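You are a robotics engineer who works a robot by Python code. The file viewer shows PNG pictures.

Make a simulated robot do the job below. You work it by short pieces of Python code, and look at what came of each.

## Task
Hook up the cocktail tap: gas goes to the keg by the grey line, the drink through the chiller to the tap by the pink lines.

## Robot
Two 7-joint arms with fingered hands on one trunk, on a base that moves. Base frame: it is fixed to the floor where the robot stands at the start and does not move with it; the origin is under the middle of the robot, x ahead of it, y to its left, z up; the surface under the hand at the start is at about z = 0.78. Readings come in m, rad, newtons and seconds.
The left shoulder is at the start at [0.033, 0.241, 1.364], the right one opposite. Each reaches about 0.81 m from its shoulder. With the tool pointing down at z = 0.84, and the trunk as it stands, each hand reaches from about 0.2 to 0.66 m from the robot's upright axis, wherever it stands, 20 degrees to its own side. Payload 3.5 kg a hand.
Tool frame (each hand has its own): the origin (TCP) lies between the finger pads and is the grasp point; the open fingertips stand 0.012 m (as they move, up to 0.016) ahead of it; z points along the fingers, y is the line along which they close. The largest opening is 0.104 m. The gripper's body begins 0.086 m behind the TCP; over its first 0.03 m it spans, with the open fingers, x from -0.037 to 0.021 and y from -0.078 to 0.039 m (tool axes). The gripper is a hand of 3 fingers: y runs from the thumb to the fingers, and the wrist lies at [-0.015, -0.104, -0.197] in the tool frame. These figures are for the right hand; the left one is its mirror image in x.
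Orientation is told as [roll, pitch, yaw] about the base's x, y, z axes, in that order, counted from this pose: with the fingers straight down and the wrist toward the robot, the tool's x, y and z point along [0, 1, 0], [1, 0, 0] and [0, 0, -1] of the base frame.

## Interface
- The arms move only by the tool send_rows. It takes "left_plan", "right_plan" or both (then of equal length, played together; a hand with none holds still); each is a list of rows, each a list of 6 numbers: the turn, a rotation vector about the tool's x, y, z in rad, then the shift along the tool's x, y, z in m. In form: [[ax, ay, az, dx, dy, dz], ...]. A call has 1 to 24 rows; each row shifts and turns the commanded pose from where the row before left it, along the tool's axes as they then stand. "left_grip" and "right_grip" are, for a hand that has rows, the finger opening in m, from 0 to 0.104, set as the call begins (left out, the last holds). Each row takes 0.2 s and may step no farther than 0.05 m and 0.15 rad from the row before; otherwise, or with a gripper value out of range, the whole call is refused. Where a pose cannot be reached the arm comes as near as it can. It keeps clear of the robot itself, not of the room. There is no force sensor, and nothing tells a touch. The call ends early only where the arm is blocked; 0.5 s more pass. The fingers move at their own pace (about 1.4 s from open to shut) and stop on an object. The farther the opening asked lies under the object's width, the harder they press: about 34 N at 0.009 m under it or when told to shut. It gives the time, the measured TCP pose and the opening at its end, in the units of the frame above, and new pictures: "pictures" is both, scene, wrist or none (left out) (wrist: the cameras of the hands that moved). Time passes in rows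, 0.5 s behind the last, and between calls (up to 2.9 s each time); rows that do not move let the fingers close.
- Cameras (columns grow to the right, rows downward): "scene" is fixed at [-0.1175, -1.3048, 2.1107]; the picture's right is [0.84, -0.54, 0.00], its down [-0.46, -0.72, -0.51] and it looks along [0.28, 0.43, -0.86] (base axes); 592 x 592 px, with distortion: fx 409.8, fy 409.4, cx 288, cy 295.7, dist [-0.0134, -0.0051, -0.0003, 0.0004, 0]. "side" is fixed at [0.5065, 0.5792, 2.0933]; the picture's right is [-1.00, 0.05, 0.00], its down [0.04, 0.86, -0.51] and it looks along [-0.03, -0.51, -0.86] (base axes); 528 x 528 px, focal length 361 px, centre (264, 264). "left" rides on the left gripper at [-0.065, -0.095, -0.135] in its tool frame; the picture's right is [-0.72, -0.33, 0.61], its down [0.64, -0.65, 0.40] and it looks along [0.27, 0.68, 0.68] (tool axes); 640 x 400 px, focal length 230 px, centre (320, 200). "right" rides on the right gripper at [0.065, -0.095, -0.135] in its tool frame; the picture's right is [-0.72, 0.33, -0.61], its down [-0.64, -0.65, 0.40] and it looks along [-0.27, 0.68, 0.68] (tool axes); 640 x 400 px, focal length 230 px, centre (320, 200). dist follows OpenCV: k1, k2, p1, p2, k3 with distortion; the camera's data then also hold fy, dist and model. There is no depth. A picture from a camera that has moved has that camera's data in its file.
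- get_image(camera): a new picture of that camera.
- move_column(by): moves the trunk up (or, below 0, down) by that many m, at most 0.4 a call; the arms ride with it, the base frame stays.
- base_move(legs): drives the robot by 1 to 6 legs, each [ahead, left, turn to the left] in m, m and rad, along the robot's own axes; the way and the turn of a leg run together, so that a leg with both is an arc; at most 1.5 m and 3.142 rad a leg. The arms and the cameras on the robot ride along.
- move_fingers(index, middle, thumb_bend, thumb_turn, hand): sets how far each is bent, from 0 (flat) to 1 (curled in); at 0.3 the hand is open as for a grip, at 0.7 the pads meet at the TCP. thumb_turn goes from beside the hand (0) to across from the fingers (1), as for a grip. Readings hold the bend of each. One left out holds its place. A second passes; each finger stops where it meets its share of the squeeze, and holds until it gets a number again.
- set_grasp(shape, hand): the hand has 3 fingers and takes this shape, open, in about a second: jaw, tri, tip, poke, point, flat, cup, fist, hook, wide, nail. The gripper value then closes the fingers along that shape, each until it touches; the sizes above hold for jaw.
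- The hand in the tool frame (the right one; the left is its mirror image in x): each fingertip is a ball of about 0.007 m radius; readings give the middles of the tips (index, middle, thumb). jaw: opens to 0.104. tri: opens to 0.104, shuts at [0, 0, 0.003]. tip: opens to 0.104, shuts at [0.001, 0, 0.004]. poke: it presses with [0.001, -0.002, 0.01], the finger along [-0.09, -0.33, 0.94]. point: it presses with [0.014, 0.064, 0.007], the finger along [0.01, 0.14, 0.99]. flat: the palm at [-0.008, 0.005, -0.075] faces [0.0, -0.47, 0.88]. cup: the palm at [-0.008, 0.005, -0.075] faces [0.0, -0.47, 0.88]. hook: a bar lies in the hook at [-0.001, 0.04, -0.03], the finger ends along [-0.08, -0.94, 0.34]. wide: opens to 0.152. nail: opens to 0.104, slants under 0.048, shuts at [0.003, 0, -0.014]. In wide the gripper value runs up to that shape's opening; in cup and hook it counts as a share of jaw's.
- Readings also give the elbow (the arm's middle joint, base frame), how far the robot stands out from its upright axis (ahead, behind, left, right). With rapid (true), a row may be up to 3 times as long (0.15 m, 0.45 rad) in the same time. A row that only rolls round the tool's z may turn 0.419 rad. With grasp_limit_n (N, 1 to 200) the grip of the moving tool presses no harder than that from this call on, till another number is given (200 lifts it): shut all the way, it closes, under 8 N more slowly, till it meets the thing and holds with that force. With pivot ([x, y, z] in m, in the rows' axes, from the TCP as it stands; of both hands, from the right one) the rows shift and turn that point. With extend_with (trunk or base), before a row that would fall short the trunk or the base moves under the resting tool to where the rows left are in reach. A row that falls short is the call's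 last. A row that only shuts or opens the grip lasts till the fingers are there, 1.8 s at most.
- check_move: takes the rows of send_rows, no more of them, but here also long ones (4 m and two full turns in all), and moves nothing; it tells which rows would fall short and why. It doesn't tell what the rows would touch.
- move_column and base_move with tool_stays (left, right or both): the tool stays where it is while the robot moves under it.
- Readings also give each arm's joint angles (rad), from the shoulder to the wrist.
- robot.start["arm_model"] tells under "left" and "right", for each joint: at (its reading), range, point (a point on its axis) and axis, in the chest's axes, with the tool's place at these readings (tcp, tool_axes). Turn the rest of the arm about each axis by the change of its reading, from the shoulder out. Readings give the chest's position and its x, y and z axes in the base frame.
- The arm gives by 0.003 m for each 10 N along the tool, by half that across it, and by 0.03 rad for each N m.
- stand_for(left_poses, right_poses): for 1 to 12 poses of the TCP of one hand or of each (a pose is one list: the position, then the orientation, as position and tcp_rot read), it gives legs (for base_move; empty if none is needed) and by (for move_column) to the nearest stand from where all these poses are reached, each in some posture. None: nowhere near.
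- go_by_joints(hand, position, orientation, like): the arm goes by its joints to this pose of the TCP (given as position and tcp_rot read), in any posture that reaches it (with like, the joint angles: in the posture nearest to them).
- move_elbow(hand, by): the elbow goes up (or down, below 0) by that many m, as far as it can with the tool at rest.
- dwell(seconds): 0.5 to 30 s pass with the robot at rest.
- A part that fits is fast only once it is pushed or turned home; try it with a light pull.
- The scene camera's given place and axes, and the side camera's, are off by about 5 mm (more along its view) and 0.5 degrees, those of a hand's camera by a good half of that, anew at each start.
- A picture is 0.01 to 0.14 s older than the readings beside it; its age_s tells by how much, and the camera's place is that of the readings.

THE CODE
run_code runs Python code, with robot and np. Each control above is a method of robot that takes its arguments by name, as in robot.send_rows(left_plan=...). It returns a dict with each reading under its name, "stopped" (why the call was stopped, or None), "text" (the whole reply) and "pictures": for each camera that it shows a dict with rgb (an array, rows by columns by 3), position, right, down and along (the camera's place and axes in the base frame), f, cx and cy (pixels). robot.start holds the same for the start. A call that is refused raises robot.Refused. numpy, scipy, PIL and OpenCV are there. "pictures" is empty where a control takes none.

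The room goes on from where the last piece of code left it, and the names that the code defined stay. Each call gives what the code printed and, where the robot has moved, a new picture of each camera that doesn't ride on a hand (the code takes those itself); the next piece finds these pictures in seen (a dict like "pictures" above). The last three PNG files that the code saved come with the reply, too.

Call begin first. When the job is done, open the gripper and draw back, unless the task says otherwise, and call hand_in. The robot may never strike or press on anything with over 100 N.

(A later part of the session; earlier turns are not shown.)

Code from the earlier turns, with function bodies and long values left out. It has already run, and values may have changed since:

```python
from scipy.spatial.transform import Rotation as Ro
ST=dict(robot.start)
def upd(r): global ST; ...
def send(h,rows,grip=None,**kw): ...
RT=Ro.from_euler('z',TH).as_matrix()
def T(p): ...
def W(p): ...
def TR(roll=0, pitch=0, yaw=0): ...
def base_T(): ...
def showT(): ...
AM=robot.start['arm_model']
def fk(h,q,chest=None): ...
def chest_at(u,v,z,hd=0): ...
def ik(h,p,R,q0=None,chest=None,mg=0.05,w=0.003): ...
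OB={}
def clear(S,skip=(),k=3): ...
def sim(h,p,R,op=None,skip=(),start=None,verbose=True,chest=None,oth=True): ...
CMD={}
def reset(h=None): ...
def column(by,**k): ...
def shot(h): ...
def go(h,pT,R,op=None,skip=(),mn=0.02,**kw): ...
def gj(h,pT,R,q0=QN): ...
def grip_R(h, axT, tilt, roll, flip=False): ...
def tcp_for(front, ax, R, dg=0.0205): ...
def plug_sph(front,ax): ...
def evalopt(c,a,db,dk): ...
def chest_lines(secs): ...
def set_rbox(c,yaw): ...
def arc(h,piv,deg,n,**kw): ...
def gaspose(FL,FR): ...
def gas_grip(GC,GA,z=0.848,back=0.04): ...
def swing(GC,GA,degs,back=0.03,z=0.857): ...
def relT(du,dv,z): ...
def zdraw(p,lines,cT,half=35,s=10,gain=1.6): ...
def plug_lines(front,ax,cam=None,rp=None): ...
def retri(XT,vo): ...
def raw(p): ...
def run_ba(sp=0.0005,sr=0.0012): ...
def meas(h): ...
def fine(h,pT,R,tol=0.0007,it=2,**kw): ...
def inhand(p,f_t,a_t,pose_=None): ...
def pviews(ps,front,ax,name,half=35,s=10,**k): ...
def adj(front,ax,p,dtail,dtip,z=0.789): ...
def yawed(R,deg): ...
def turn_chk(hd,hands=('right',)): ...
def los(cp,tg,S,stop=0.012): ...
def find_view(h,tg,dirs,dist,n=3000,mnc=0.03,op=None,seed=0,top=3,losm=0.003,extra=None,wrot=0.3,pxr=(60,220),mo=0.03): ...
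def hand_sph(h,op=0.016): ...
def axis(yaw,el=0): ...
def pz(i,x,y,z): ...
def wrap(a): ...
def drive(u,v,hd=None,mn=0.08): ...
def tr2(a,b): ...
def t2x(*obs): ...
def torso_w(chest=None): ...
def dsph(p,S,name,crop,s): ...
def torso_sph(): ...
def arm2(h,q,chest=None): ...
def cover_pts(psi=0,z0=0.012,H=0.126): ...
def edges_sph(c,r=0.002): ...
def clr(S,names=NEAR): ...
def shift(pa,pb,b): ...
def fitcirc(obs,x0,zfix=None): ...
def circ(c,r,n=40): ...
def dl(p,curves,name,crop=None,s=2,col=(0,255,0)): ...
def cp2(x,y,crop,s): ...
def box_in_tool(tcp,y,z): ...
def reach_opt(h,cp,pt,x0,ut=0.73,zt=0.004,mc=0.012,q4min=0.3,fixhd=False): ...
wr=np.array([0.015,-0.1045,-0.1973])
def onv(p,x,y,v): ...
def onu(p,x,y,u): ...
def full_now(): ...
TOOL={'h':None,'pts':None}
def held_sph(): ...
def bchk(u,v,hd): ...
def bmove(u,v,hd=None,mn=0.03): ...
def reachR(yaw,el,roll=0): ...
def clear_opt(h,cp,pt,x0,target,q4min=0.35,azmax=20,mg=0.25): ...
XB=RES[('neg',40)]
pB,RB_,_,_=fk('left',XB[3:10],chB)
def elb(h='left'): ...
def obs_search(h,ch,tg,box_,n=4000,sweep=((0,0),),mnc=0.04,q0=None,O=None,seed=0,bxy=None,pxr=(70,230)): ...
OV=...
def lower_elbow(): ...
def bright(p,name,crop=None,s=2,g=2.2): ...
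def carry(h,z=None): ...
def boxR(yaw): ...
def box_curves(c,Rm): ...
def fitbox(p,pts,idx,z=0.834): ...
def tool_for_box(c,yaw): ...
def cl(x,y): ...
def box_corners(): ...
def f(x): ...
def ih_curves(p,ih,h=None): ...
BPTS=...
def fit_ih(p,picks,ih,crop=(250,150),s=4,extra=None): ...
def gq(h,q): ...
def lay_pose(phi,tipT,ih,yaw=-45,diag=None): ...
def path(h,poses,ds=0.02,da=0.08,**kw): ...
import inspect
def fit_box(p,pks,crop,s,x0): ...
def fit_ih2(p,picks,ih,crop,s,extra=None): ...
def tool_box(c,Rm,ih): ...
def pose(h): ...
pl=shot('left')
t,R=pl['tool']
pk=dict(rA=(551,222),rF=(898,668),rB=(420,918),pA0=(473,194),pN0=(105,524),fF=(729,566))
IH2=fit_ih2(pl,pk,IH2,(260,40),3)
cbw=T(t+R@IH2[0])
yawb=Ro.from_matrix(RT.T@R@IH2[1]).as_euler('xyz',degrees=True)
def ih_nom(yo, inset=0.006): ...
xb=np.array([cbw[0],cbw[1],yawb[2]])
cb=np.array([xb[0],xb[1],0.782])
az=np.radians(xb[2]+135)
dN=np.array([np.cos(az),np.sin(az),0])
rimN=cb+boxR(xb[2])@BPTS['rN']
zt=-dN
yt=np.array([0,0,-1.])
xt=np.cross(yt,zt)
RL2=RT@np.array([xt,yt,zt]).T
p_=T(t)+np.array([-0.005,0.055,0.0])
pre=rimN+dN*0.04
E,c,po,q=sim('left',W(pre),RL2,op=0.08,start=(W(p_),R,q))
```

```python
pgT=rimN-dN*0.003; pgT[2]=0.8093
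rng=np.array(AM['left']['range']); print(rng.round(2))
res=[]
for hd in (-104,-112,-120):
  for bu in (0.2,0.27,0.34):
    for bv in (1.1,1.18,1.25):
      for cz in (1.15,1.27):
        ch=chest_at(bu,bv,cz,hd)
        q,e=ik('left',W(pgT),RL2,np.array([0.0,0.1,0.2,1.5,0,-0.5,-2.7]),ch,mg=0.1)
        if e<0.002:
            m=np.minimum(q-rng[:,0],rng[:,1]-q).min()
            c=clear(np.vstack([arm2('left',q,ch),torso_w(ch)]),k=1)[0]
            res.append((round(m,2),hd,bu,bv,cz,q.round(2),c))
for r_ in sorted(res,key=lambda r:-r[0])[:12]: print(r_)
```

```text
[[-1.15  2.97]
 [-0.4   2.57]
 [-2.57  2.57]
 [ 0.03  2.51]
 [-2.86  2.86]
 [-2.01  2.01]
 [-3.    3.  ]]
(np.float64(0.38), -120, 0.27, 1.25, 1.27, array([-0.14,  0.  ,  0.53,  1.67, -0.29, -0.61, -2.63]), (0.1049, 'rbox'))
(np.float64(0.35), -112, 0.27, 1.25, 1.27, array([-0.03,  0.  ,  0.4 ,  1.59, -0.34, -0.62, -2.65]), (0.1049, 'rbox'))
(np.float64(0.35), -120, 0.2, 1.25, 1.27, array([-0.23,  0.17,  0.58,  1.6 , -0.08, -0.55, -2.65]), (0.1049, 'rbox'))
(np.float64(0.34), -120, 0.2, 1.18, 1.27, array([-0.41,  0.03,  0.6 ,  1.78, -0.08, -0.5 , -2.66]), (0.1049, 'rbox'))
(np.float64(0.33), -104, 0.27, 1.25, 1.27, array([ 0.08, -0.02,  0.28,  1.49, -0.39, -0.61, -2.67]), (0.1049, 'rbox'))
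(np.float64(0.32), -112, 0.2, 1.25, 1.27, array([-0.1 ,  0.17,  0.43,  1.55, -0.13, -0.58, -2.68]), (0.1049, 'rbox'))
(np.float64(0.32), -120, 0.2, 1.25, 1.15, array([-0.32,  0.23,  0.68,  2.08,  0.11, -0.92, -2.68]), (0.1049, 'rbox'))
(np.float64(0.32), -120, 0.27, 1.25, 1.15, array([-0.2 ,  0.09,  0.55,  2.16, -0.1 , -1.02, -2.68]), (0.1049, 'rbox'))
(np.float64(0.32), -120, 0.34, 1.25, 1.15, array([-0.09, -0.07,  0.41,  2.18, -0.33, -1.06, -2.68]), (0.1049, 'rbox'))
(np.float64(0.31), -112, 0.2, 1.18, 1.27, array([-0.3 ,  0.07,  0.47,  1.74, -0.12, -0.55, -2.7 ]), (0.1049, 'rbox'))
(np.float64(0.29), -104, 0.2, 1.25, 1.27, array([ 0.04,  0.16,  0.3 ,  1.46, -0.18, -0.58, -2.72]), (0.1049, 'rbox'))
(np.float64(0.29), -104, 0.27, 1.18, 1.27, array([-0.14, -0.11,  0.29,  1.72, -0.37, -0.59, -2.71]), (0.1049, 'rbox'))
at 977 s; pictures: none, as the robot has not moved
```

```python
bmove(0.135,1.28,None,mn=0.015)
bmove(0.12,1.42,-112,mn=0.03)
(u0,v0),h0=base_T()
pre=rimN+dN*0.05; pre[2]=0.8093
pp=pre+np.array([u0-0.2,v0-1.25,0])
gj('left',pp,RL2,np.array([-0.1,0.17,0.43,1.55,-0.13,-0.58,-2.68]))
showT()
```

```text
bchk [(0.0212, 'rbox'), (0.0631, 'dhandle'), (0.0776, 'table')]
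base [0.1338 1.2793] -90.1
bchk [(0.0632, 'dhandle'), (0.1101, 'g7'), (0.1138, 'table')]
bchk [(0.1081, 'g7'), (0.1124, 'table'), (0.1317, 'dhandle')]
base [0.1205 1.4179] -112.1
gj left [-0.22  0.07  0.45  1.69 -0.18 -0.56 -2.67] 0.0000
joint path (0.1477, 'dhandle')
code214:6: UserWarning: Gimbal lock detected. Setting third angle to zero since it is not possible to uniquely determine all angles.
  gj('left',pp,RL2,np.array([-0.1,0.17,0.43,1.55,-0.13,-0.58,-2.68]))
None
left T [0.471  0.8729 0.8082] rpy [ 50.4  89.7 157.7] open 0.1033 q [-0.253, 0.145, 0.372, 1.686, -0.241, -0.585, -2.512] elb [0.4007 1.3284 0.9825]
right T [-0.2463  1.0567  1.0151] rpy [   0.1  -15.  -107.2] open 0.0142 q [0.384, 0.592, -0.417, 2.313, 0.244, -1.473, 0.62] elb [-0.3083  1.4262  1.0337]
base (array([0.1153, 1.4164]), -1.954) chest [0.1068 1.3904 1.2727] t 989.0
at 989 s; pictures: scene, side
```

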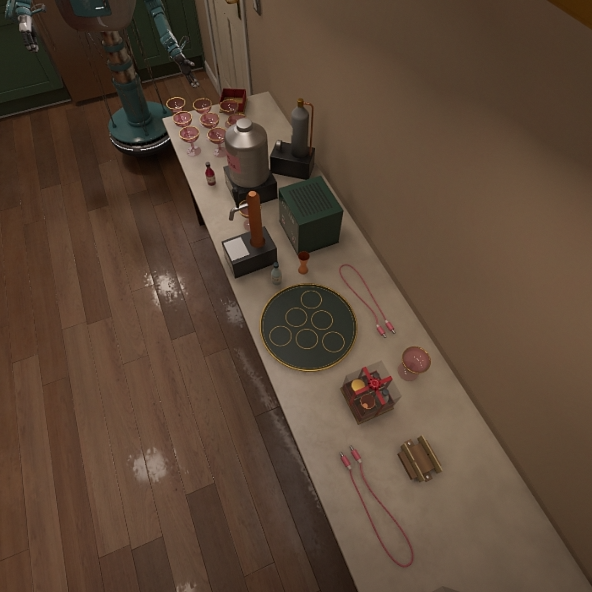

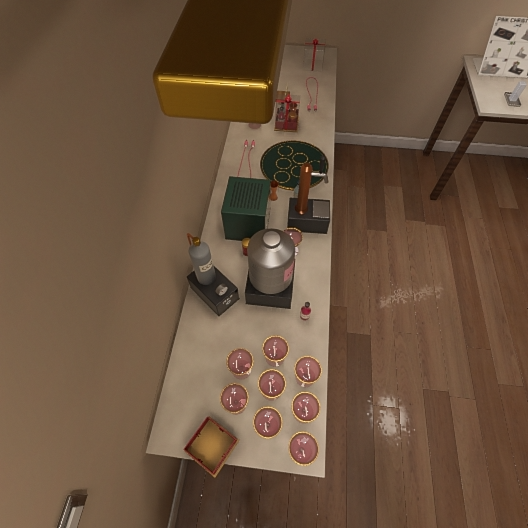

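```python
bmove(0.2,1.255,None,mn=0.02)
path('left',[(pre,RL2)],0.015,0.05,grip=0.072,grasp_limit_n=30)
pg1=rimN+dN*0.004; pg1[2]=0.8093
del OB['rbox']
print(ST['left_fingertips'])
path('left',[(pg1,RL2)],0.008,0.05)
upd(robot.dwell(seconds=0.5)); pl=shot('left'); t,R=pl['tool']
IH3=(R.T@(W(cb)-t),R.T@RT@boxR(xb[2]))
dl(pl,ih_curves(pl,IH3),'a.png',(280,170,500,370),5); print(ST['left_fingertips'])
```

```text
bchk [(0.0447, 'rbox'), (0.0737, 'table'), (0.0935, 'apron')]
base [0.2089 1.2505] -112.1
left T [0.5495 0.7088 0.809 ] err mm [ 0.1  3.4 -0.3] rot [ 1.  4. -2.] q [-0.251, 0.143, 0.346, 1.691, -0.269, -0.593, -2.485]
[[-0.0059, 0.0433, 0.0046], [0.0113, 0.0425, 0.0039], [-0.0006, -0.0431, 0.0034]]
left T [0.565  0.6633 0.8081] err mm [ 2.2  2.  -1.2] rot [1. 5. 1.] q [-0.147, 0.271, 0.297, 1.552, -0.229, -0.599, -2.431]
[[-0.0059, 0.0433, 0.0046], [0.0113, 0.0425, 0.0039], [-0.0006, -0.0431, 0.0034]]
at 994 s; pictures: scene, side, a.png
```

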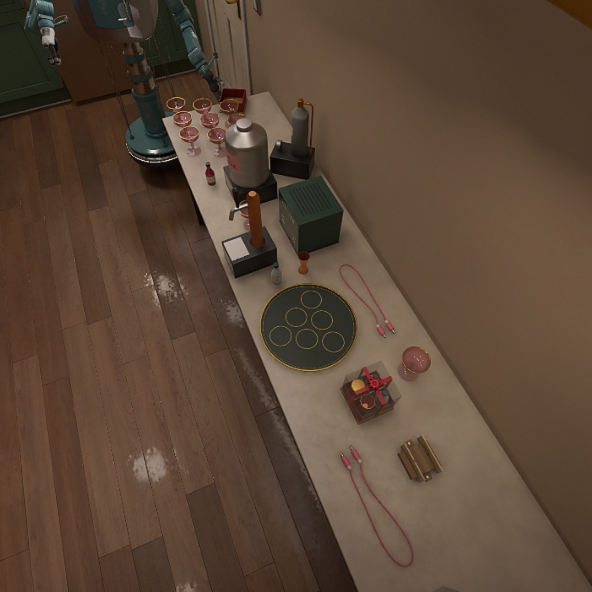

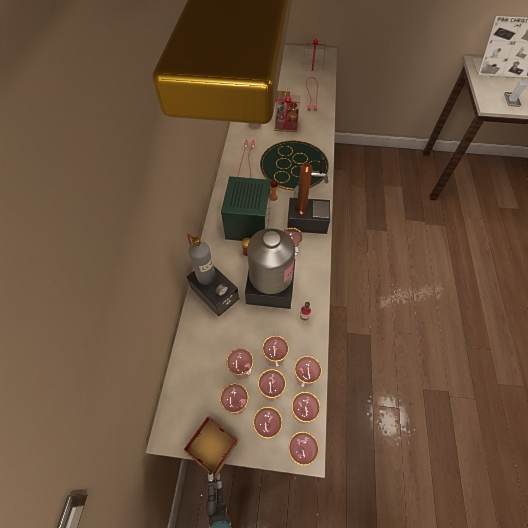

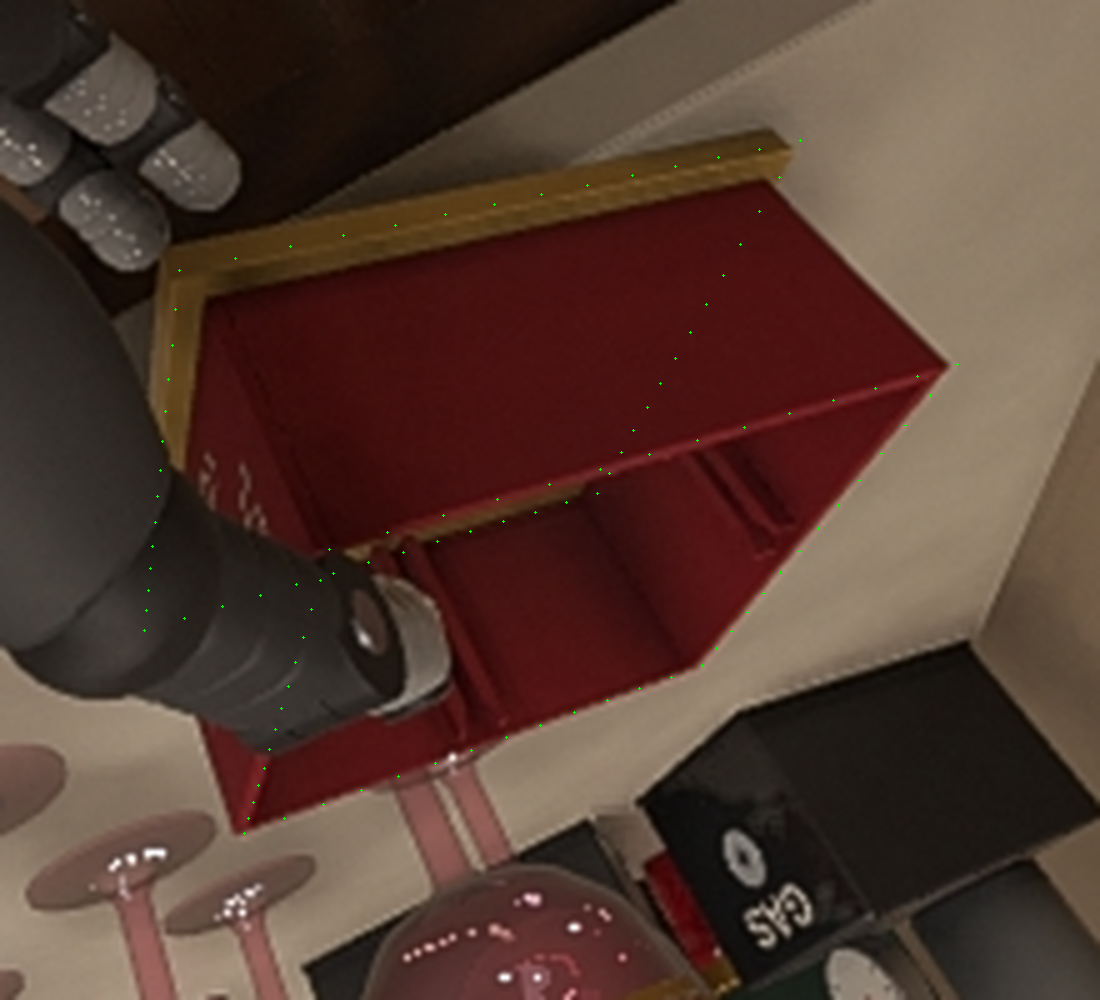

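```python
pk=dict(rA=(949,365),rF=(697,665),rB=(238,833),pA0=(771,127),pN0=(163,246),wN=(205,298),wA=(765,182),rN=(318,553))
IH3=fit_ih2(pl,pk,IH3,(280,170),5); TOOL['pts']=None
rN_w=t+R@(IH3[0]+IH3[1]@BPTS['rN']); cb_w=t+R@IH3[0]; Rb_w=R@IH3[1]
tgt=np.array([0.0003,-0.0275,-0.0022])
for i in range(3):
    d_=R.T@(rN_w-t)-tgt; print(d_.round(4))
    if np.linalg.norm(d_)<0.001: break
    k_=1.0 if i==0 else 0.7
    send('left',[[0,0,0,*(d_*k_/2)]]*2)
    upd(robot.dwell(seconds=0.5)); pl=shot('left'); t,R=pl['tool']
IH3=(R.T@(cb_w-t),R.T@Rb_w); print(R.T@(rN_w-t))
dl(pl,[],'a.png',(280,170,500,370),5)
```

```text
res [-0.2  0.6 -0.1  0.4  0.1 -0.1  1.   0.2 -0.1  1.1  0.1 -0.8 -1.1 -1.4  0.2 -0.2] drot deg [ 0.1 -0.1  0.3] tip [0.0024 0.0263 0.1771] reach 0.3968
rN [ 0.003  -0.0278  0.0044]
pN0 [ 0.0026  0.0268 -0.0039]
[ 0.0027 -0.0003  0.0066]
[ 0.0003  0.0006 -0.0006]
[ 0.0006 -0.0269 -0.0028]
at 995 s; pictures: scene, side, a.png
```

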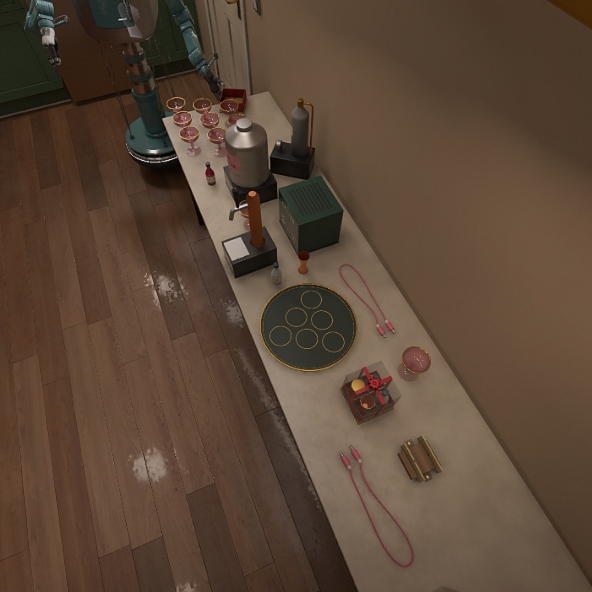

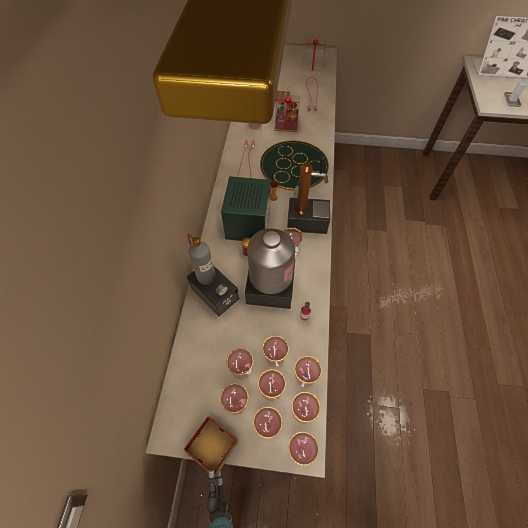

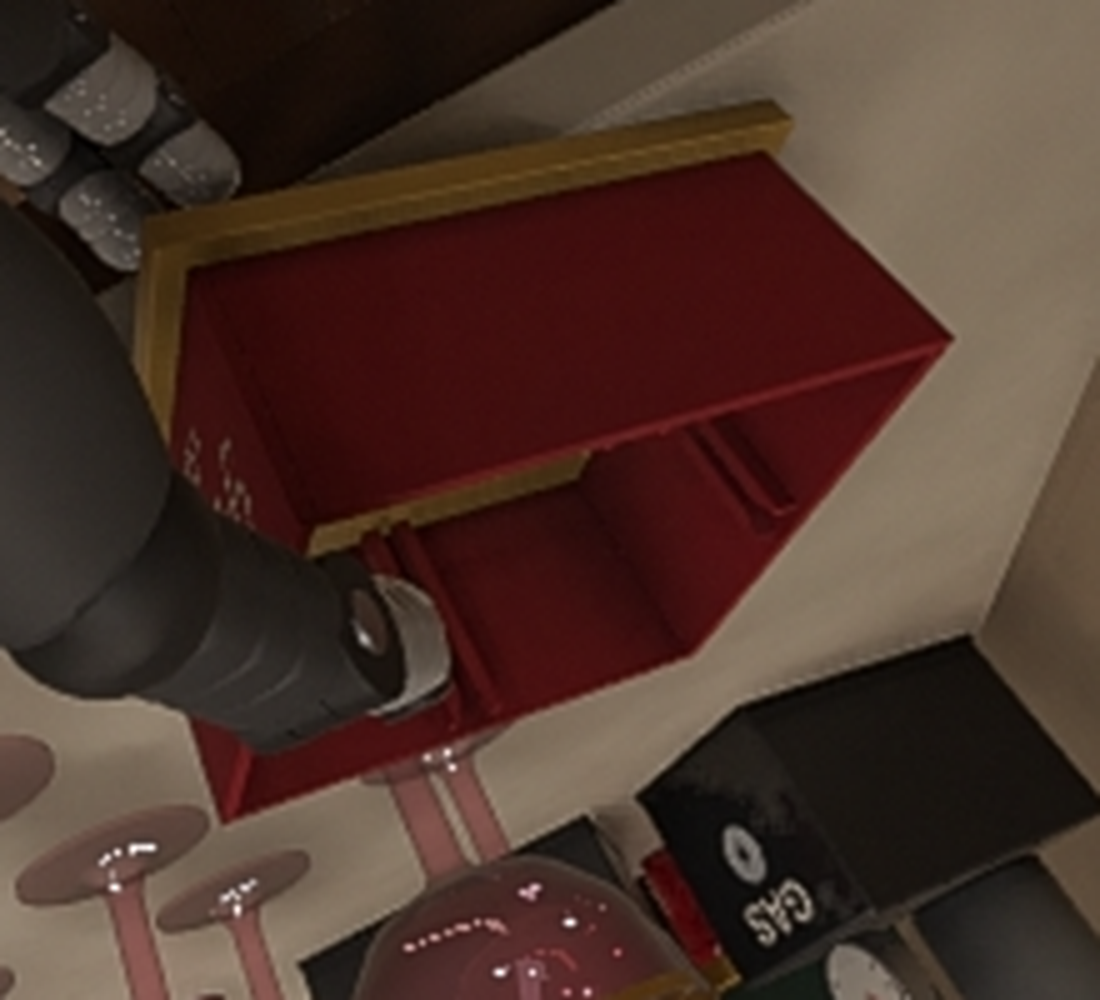

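```python
pk=dict(rA=(954,338),rF=(693,655),rB=(224,823),pA0=(773,99),pN0=(146,217),wN=(188,270),wA=(766,151),rN=(304,524))
IH3=fit_ih2(pl,pk,IH3,(280,170),5); TOOL['pts']=None
send('left',[[0,0,0,0,0,0]]*4,grip=0.04,grasp_limit_n=7)
print(ST['left_opening'],ST['left_fingertips'])
upd(robot.dwell(seconds=1.0)); print(ST['left_opening'],ST['left_fingertips'])
pl=shot('left'); t,R=pl['tool']
dl(pl,ih_curves(pl,IH3),'a.png',(280,170,500,370),5)
```

```text
res [-0.   0.7  0.3  0.1  0.2  0.   0.7  0.1 -0.2  0.5  0.3 -1.1 -1.3 -0.6  0.1  0.2] drot deg [-0.   0.2 -0.2] tip [-0.0003  0.0268  0.1692] reach 0.3896
rN [-0.0003 -0.0272 -0.0034]
pN0 [-0.0007  0.0273 -0.0118]
0.0505 [[-0.0056, 0.0313, 0.0037], [0.0115, 0.0321, 0.0047], [-0.0003, -0.0348, 0.0032]]
0.0505 [[-0.0056, 0.0313, 0.0037], [0.0115, 0.0321, 0.0047], [-0.0003, -0.0348, 0.0032]]
at 998 s; pictures: scene, side, a.png
```

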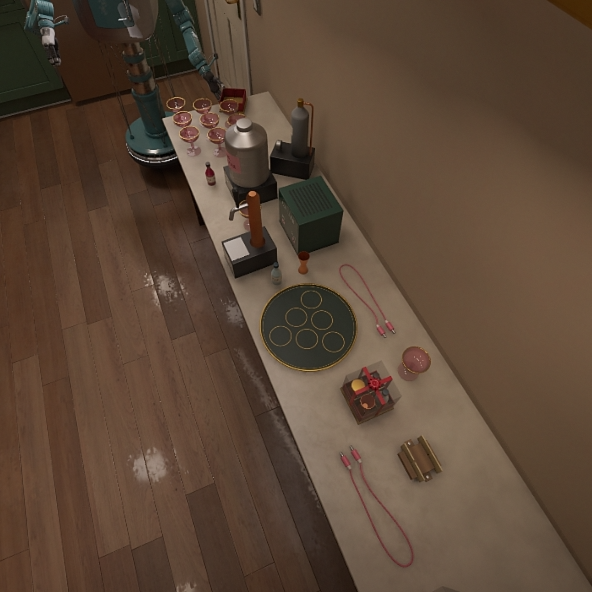

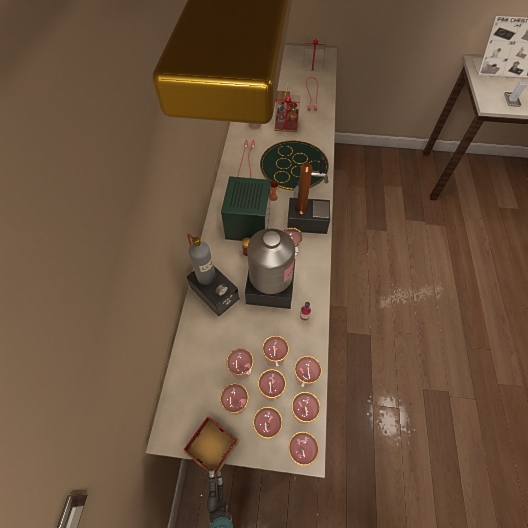

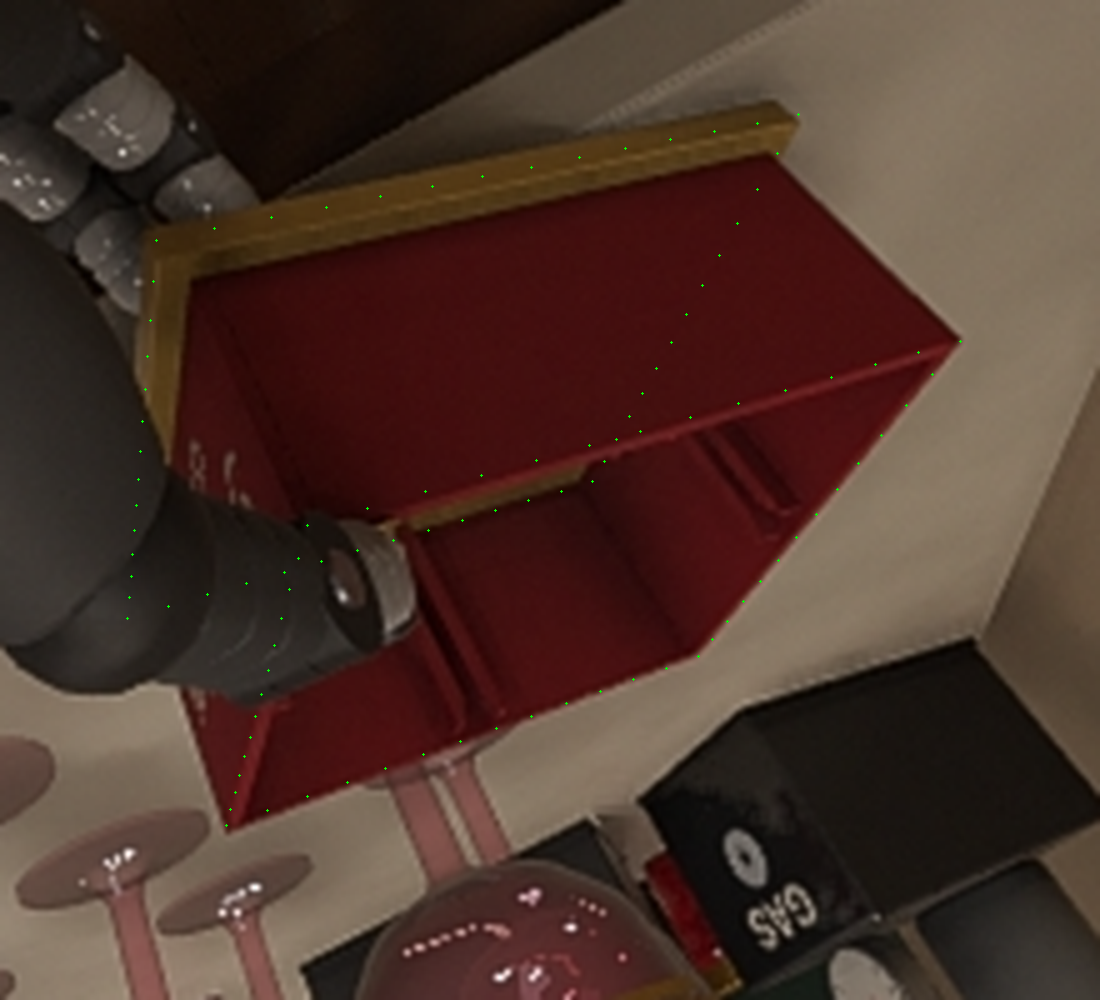

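```python
send('left',[[0,0,0,0,0,0]]*3,grasp_limit_n=12)
print(ST['left_opening'],ST['left_fingertips'])
send('left',[[0,0,0,0,0,0]]*3,grasp_limit_n=17)
print(ST['left_opening'],ST['left_fingertips'])
pl=shot('left'); t,R=pl['tool']
dl(pl,ih_curves(pl,IH3),'a.png',(280,170,500,370),5)
send('left',[[0,0,0,0,-0.003,0]]*5)
upd(robot.dwell(seconds=1.0)); print(ST['left_opening'],ST['left_fingertips'])
pl=shot('left'); t,R=pl['tool']
dl(pl,ih_curves(pl,IH3),'b.png',(280,170,500,370),5)
```

```text
0.0488 [[-0.0056, 0.0313, 0.0037], [0.0104, 0.0308, 0.0046], [-0.0005, -0.0349, 0.0031]]
0.0481 [[-0.0049, 0.0298, 0.0036], [0.0115, 0.0297, 0.0046], [-0.0009, -0.0331, 0.0035]]
0.0478 [[-0.0049, 0.0298, 0.0036], [0.0115, 0.0297, 0.0046], [0.0001, -0.0328, 0.0023]]
at 1002 s; pictures: scene, side, a.png, b.png
```

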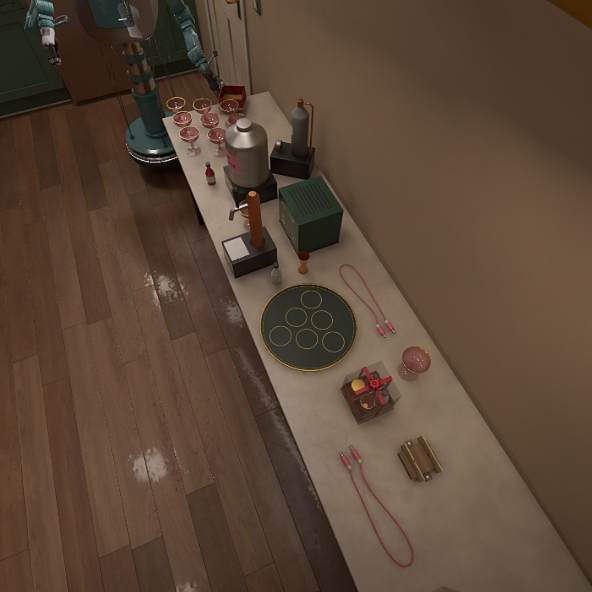

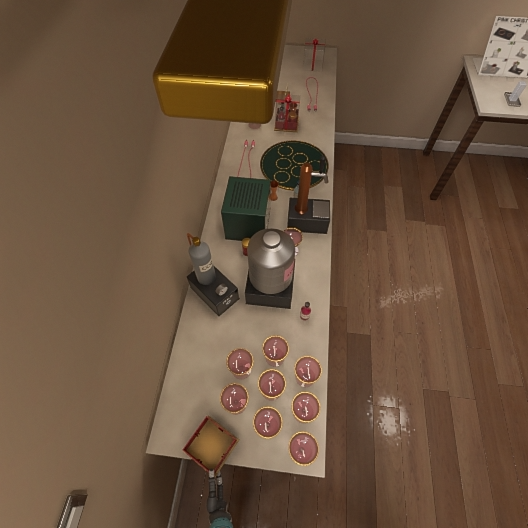

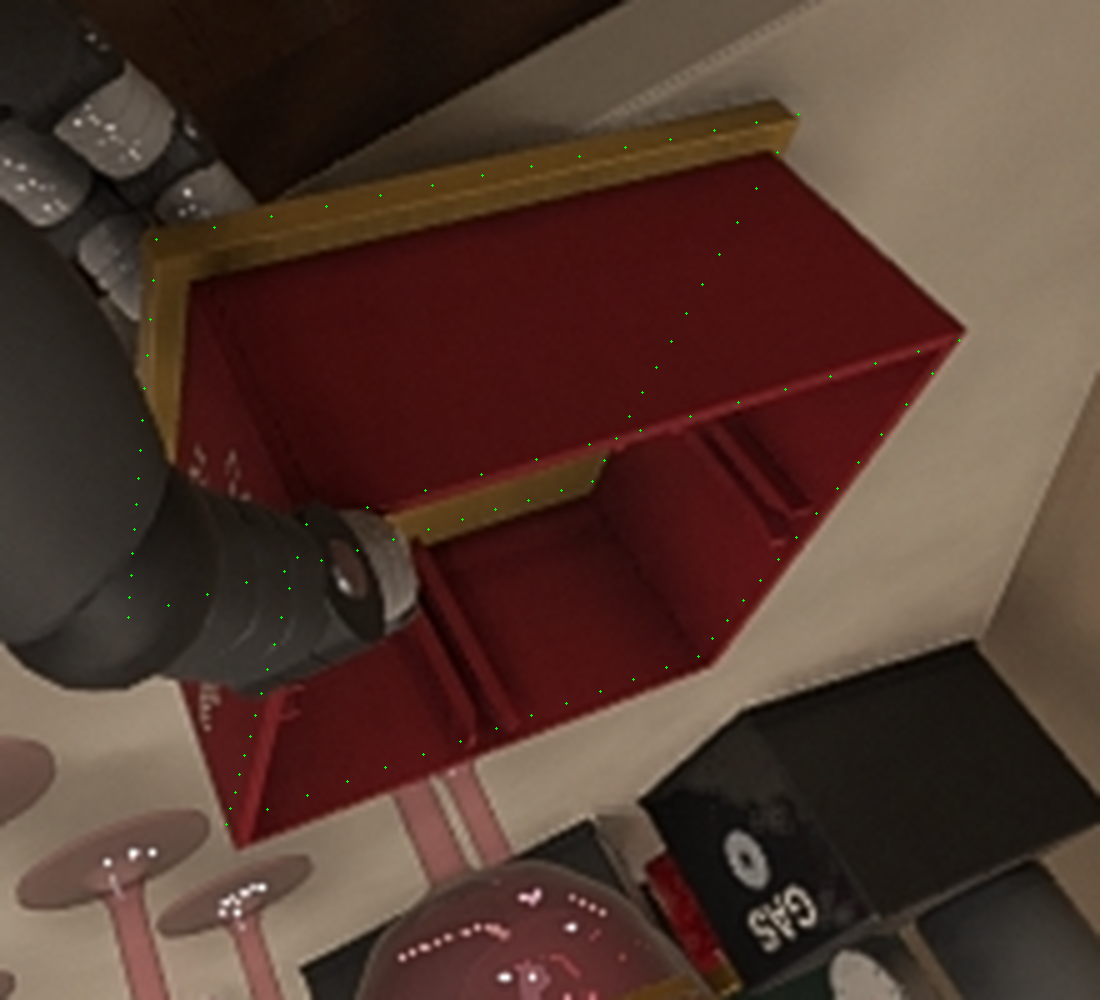

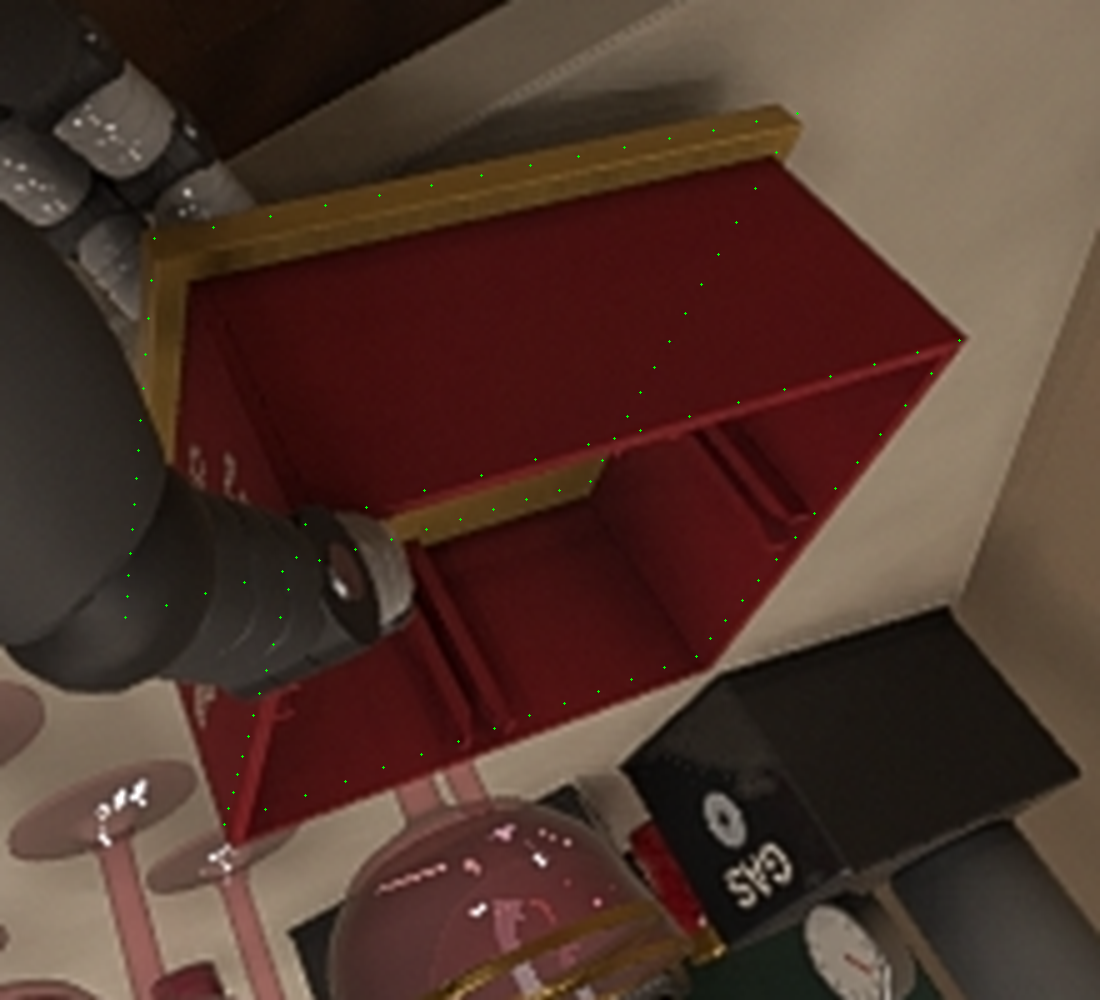

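```python
pk=dict(rA=(968,337),rF=(708,667),rB=(237,847),pA0=(777,103),pN0=(146,233),wN=(190,283),wA=(771,155))
LIH=fit_ih2(pl,pk,IH3,(280,170),5)
cp_=box_corners()@LIH[1].T+LIH[0]; tipL=LIH[0]+LIH[1]@BPTS['pF0']
XB2=clear_opt('left',cp_,tipL,XB.copy(),np.array([0.73,0.347,0.012]),q4min=0.3,mg=0.25)
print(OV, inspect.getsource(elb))
showT()
```

```text
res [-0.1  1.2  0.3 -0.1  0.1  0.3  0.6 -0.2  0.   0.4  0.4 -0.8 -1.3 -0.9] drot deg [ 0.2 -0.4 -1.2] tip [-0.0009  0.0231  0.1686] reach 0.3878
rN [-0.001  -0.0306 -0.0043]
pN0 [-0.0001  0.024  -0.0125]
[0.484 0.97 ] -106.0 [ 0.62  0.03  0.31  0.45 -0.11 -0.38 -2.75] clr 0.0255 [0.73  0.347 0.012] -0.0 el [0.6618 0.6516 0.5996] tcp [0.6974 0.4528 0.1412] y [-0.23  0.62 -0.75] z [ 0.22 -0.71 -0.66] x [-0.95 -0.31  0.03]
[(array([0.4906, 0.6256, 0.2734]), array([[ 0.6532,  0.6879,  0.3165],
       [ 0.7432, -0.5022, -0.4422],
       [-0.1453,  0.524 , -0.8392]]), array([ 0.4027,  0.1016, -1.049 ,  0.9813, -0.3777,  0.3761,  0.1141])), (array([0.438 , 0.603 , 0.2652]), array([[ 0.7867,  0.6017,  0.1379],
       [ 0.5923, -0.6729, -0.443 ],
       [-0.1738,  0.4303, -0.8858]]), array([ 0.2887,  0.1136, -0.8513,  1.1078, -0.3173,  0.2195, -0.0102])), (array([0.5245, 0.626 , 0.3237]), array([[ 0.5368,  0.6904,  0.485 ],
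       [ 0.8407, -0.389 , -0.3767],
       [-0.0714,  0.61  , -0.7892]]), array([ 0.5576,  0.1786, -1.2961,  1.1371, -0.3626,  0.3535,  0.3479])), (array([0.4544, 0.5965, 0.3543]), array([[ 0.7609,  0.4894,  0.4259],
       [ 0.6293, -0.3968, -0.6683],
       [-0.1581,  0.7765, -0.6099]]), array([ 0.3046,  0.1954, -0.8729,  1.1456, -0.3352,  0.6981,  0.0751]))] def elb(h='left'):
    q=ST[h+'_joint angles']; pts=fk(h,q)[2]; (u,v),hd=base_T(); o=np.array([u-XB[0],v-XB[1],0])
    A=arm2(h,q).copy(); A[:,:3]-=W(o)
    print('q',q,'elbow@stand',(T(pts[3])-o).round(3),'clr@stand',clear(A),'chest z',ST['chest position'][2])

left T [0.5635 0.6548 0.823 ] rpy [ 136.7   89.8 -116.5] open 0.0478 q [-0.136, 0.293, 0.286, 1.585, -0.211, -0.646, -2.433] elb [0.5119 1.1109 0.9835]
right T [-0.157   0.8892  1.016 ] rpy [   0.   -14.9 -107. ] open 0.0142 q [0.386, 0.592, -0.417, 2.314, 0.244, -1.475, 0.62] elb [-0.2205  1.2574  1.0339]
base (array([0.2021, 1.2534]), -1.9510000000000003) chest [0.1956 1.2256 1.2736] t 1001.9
at 1002 s; pictures: none, as the robot has not moved
```

```python
send('left',[[0,0,0,0,-0.005,0]]*3); reset('left')
XB=XB2.copy(); chB=chest_at(XB[0],XB[1],0.9043,np.degrees(XB[2])); pB,RB_,_,_=fk('left',XB[3:10],chB)
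bmove(0.15,1.50,None,mn=0.015)
bmove(0.15,1.50,np.degrees(XB[2]),mn=0.03)
def chk(name='a.png'):
    global pl
    upd(robot.dwell(seconds=0.5)); pl=shot('left'); dl(pl,ih_curves(pl,LIH),name,(280,170,500,370),4); print(ST['left_opening'],ST['left_fingertips'])
chk(); showT()
```

```text
bchk [(0.029, 'table'), (0.0409, 'g4'), (0.0495, 'g6')]
base [0.1608 1.4991] -112.1
bchk [(0.1233, 'table'), (0.1293, 'dframe'), (0.1321, 'wall')]
bchk [(0.1261, 'dframe'), (0.1301, 'wall'), (0.1516, 'dhandle')]
base [0.1508 1.5051] -105.5
0.0478 [[-0.0069, 0.0293, 0.0041], [0.0112, 0.0304, 0.0039], [0.0001, -0.0338, 0.0033]]
left T [0.5681 0.9533 0.8377] rpy [ 135.9   89.8 -110.8] open 0.0478 q [-0.154, 0.309, 0.284, 1.649, -0.187, -0.698, -2.436] elb [0.4741 1.3996 0.9892]
right T [-0.1725  1.1072  1.0151] rpy [   0.1  -15.1 -100.7] open 0.0142 q [0.386, 0.592, -0.417, 2.314, 0.244, -1.475, 0.62] elb [-0.2792  1.4673  1.0322]
base (array([0.1508, 1.5051]), -1.841) chest [0.1406 1.4786 1.2725] t 1007.6
at 1008 s; pictures: scene, side, a.png
```

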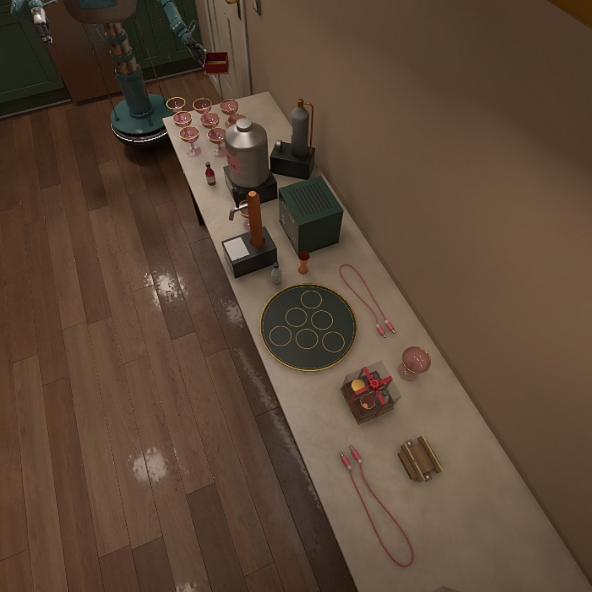

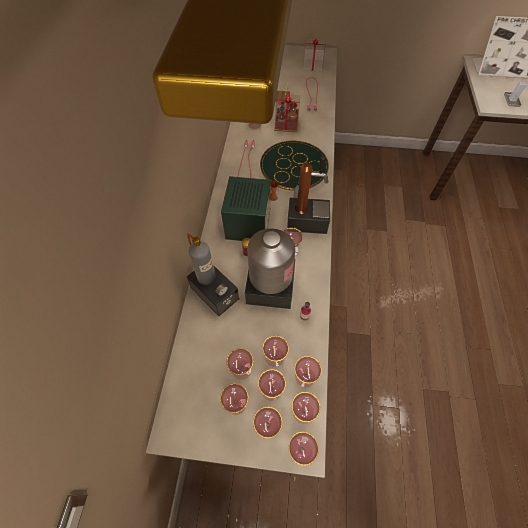

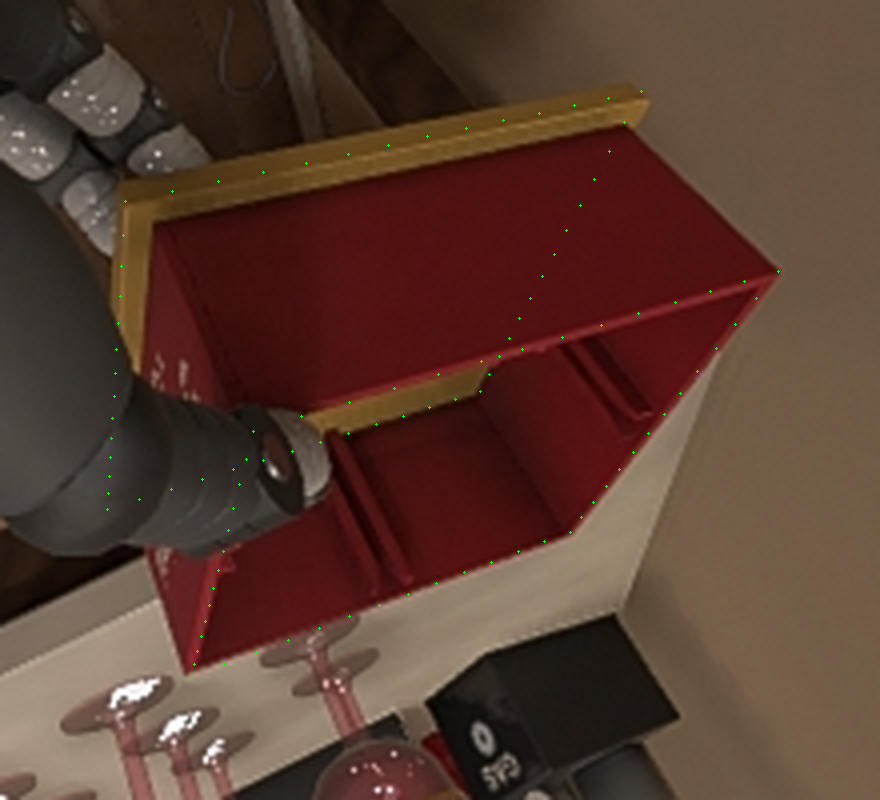

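```python
reset('left')
p1=np.array([0.42,0.97,0.70])
E,c,po,q=sim('left',W(p1),RB_)
Ra=CMD['left'][1]; rv=Ro.from_matrix(Ra.T@RB_).as_rotvec(); print([(Ra@Ro.from_rotvec(rv*a).as_matrix())[2,0].round(3) for a in (0,0.5,1)])
if E<0.003 and c>0.05:
    path('left',[(p1,RB_)],0.015,0.05)
    chk('a.png')
    column(-0.18); showT()
    chk('b.png')
```

```text
sim left ikerr 0.0000 [(0.18, 'h:dhandle'), (0.2303, 'h:dframe'), (0.237, 'a:dhandle'), (0.242, 'h:wall')] other 0.351 q [ 0.22  0.24  0.05  1.24  0.16 -1.21 -2.65]
[np.float64(0.003), np.float64(0.006), np.float64(0.025)]
left T [0.419  0.9701 0.7025] err mm [-1.   0.1  2.5] rot [-2. -2. -6.] q [0.209, 0.257, 0.031, 1.255, 0.178, -1.213, -2.641]
0.0477 [[-0.0043, 0.03, 0.0045], [0.0112, 0.0304, 0.0039], [0.0001, -0.0338, 0.0033]]
chest [0.1256 1.4233 1.0938] None
left T [0.4193 0.9701 0.5216] rpy [  2.1  47.9 110. ] open 0.0472 q [0.272, 0.682, -0.49, 1.475, 0.501, -1.094, -2.159] elb [0.516  1.2611 0.8468]
right T [-0.1741  1.1067  0.8332] rpy [   0.2  -14.6 -100.7] open 0.0142 q [0.339, 0.475, -0.279, 2.512, 0.168, -1.581, 0.49] elb [-0.2527  1.4525  0.82  ]
base (array([0.1507, 1.5052]), -1.841) chest [0.1256 1.4233 1.0938] t 1014.3
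0.0472 [[-0.0059, 0.0298, 0.0039], [0.0117, 0.0297, 0.0031], [0.0001, -0.0338, 0.0033]]
at 1015 s; pictures: scene, side, a.png, b.png
```

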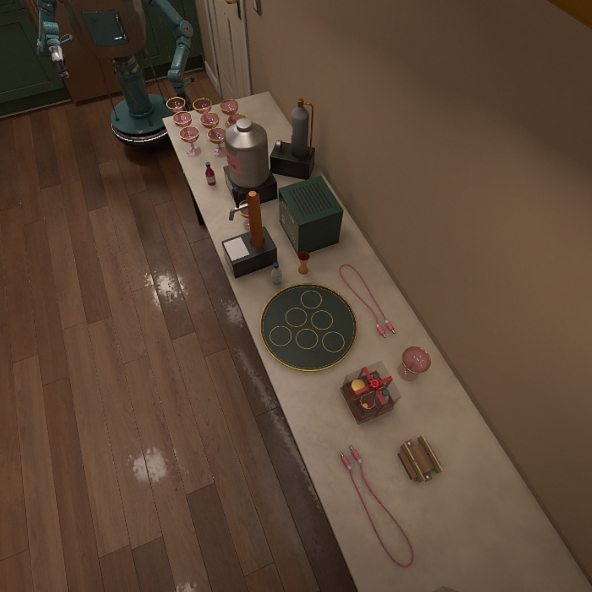

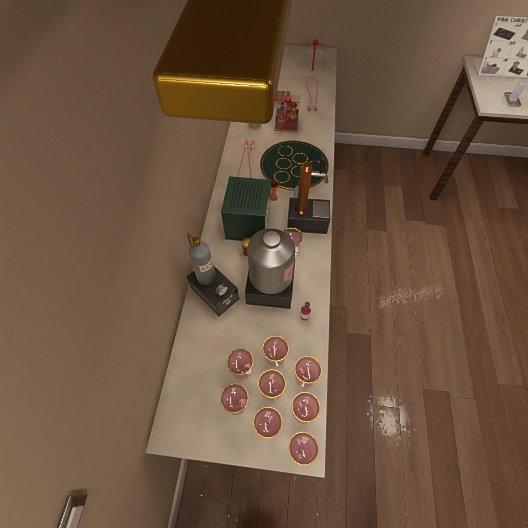

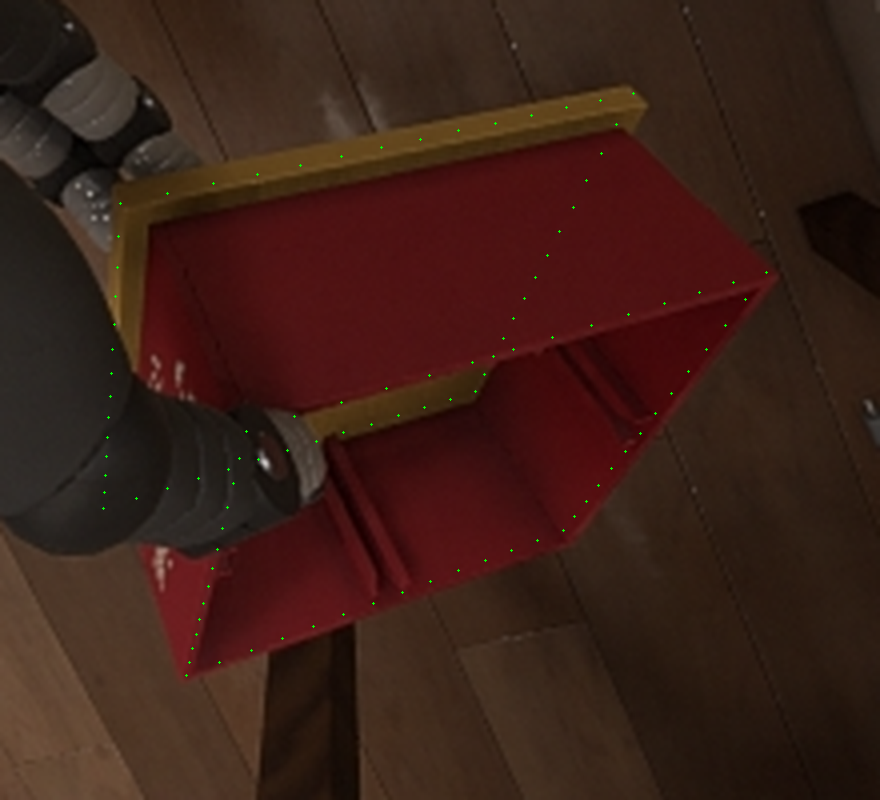

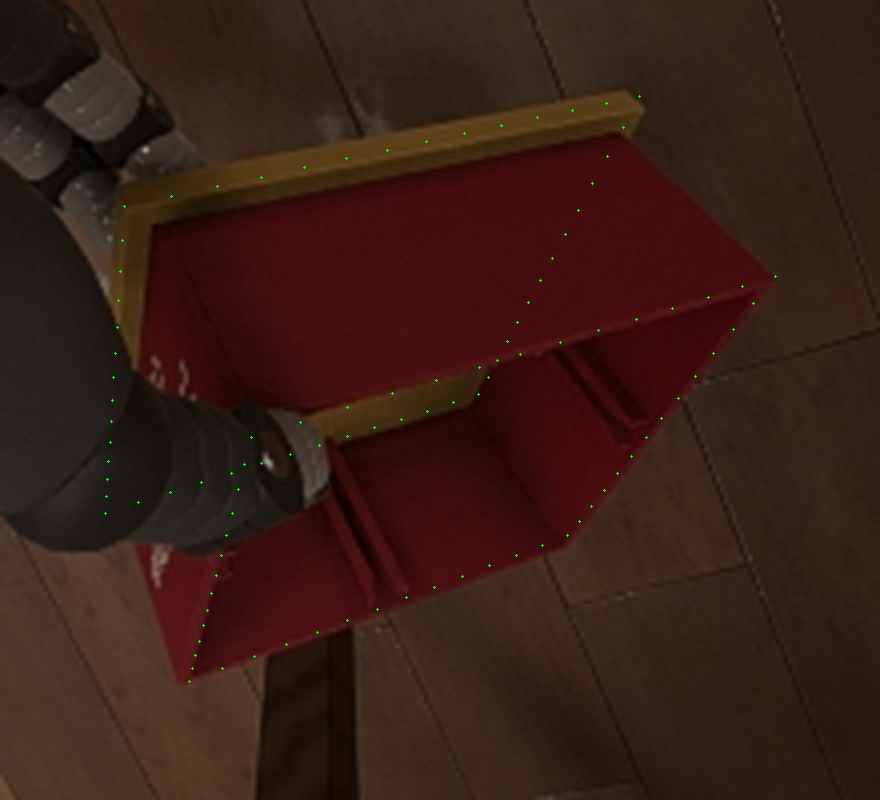

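```python
reset('right'); p_,R_=pose('right')
go('right',T(p_)+[0,-0.03,-0.2],TR(0,0,-100))
print(ST['trunk travel left (down, up)'])
column(ST['trunk travel left (down, up)'][0]); showT()
chk('a.png')
(u0,v0),h0=base_T(); o=np.array([u0-XB[0],v0-XB[1],0]); print(o)
```

```text
sim right ikerr 0.0000 [(0.5616, 'h:table'), (0.5902, 'h:legFL'), (0.5903, 'h:apron'), (0.6111, 'a:table')] other 0.351 q [ 0.3   0.39 -0.42  1.87  0.12 -1.16  0.43]
right T [-0.1752  1.0754  0.6334] err mm [-1.8 -1.  -0.8] fk [-1.5 -1.4  0.6] rot [-0.  5. -4.] open 0.0142
[-0.187, 0.567]
chest [0.103  1.3421 0.9078] None
left T [0.4201 0.9701 0.3342] rpy [  1.9  48.3 109.7] open 0.0471 q [0.405, 0.955, -0.747, 1.726, 0.461, -0.951, -1.782] elb [0.5529 1.1928 0.7072]
right T [-0.1732  1.0744  0.4475] rpy [  -0.3    0.  -100.2] open 0.0142 q [0.237, 0.311, -0.286, 2.136, 0.014, -1.18, 0.333] elb [-0.2026  1.4576  0.6106]
base (array([0.1508, 1.5051]), -1.841) chest [0.103  1.3421 0.9078] t 1019.6
0.0471 [[-0.0059, 0.0298, 0.0039], [0.0117, 0.0297, 0.0031], [0.0001, -0.0338, 0.0033]]
[-0.3333  0.5354  0.    ]
at 1020 s; pictures: scene, side, a.png
```

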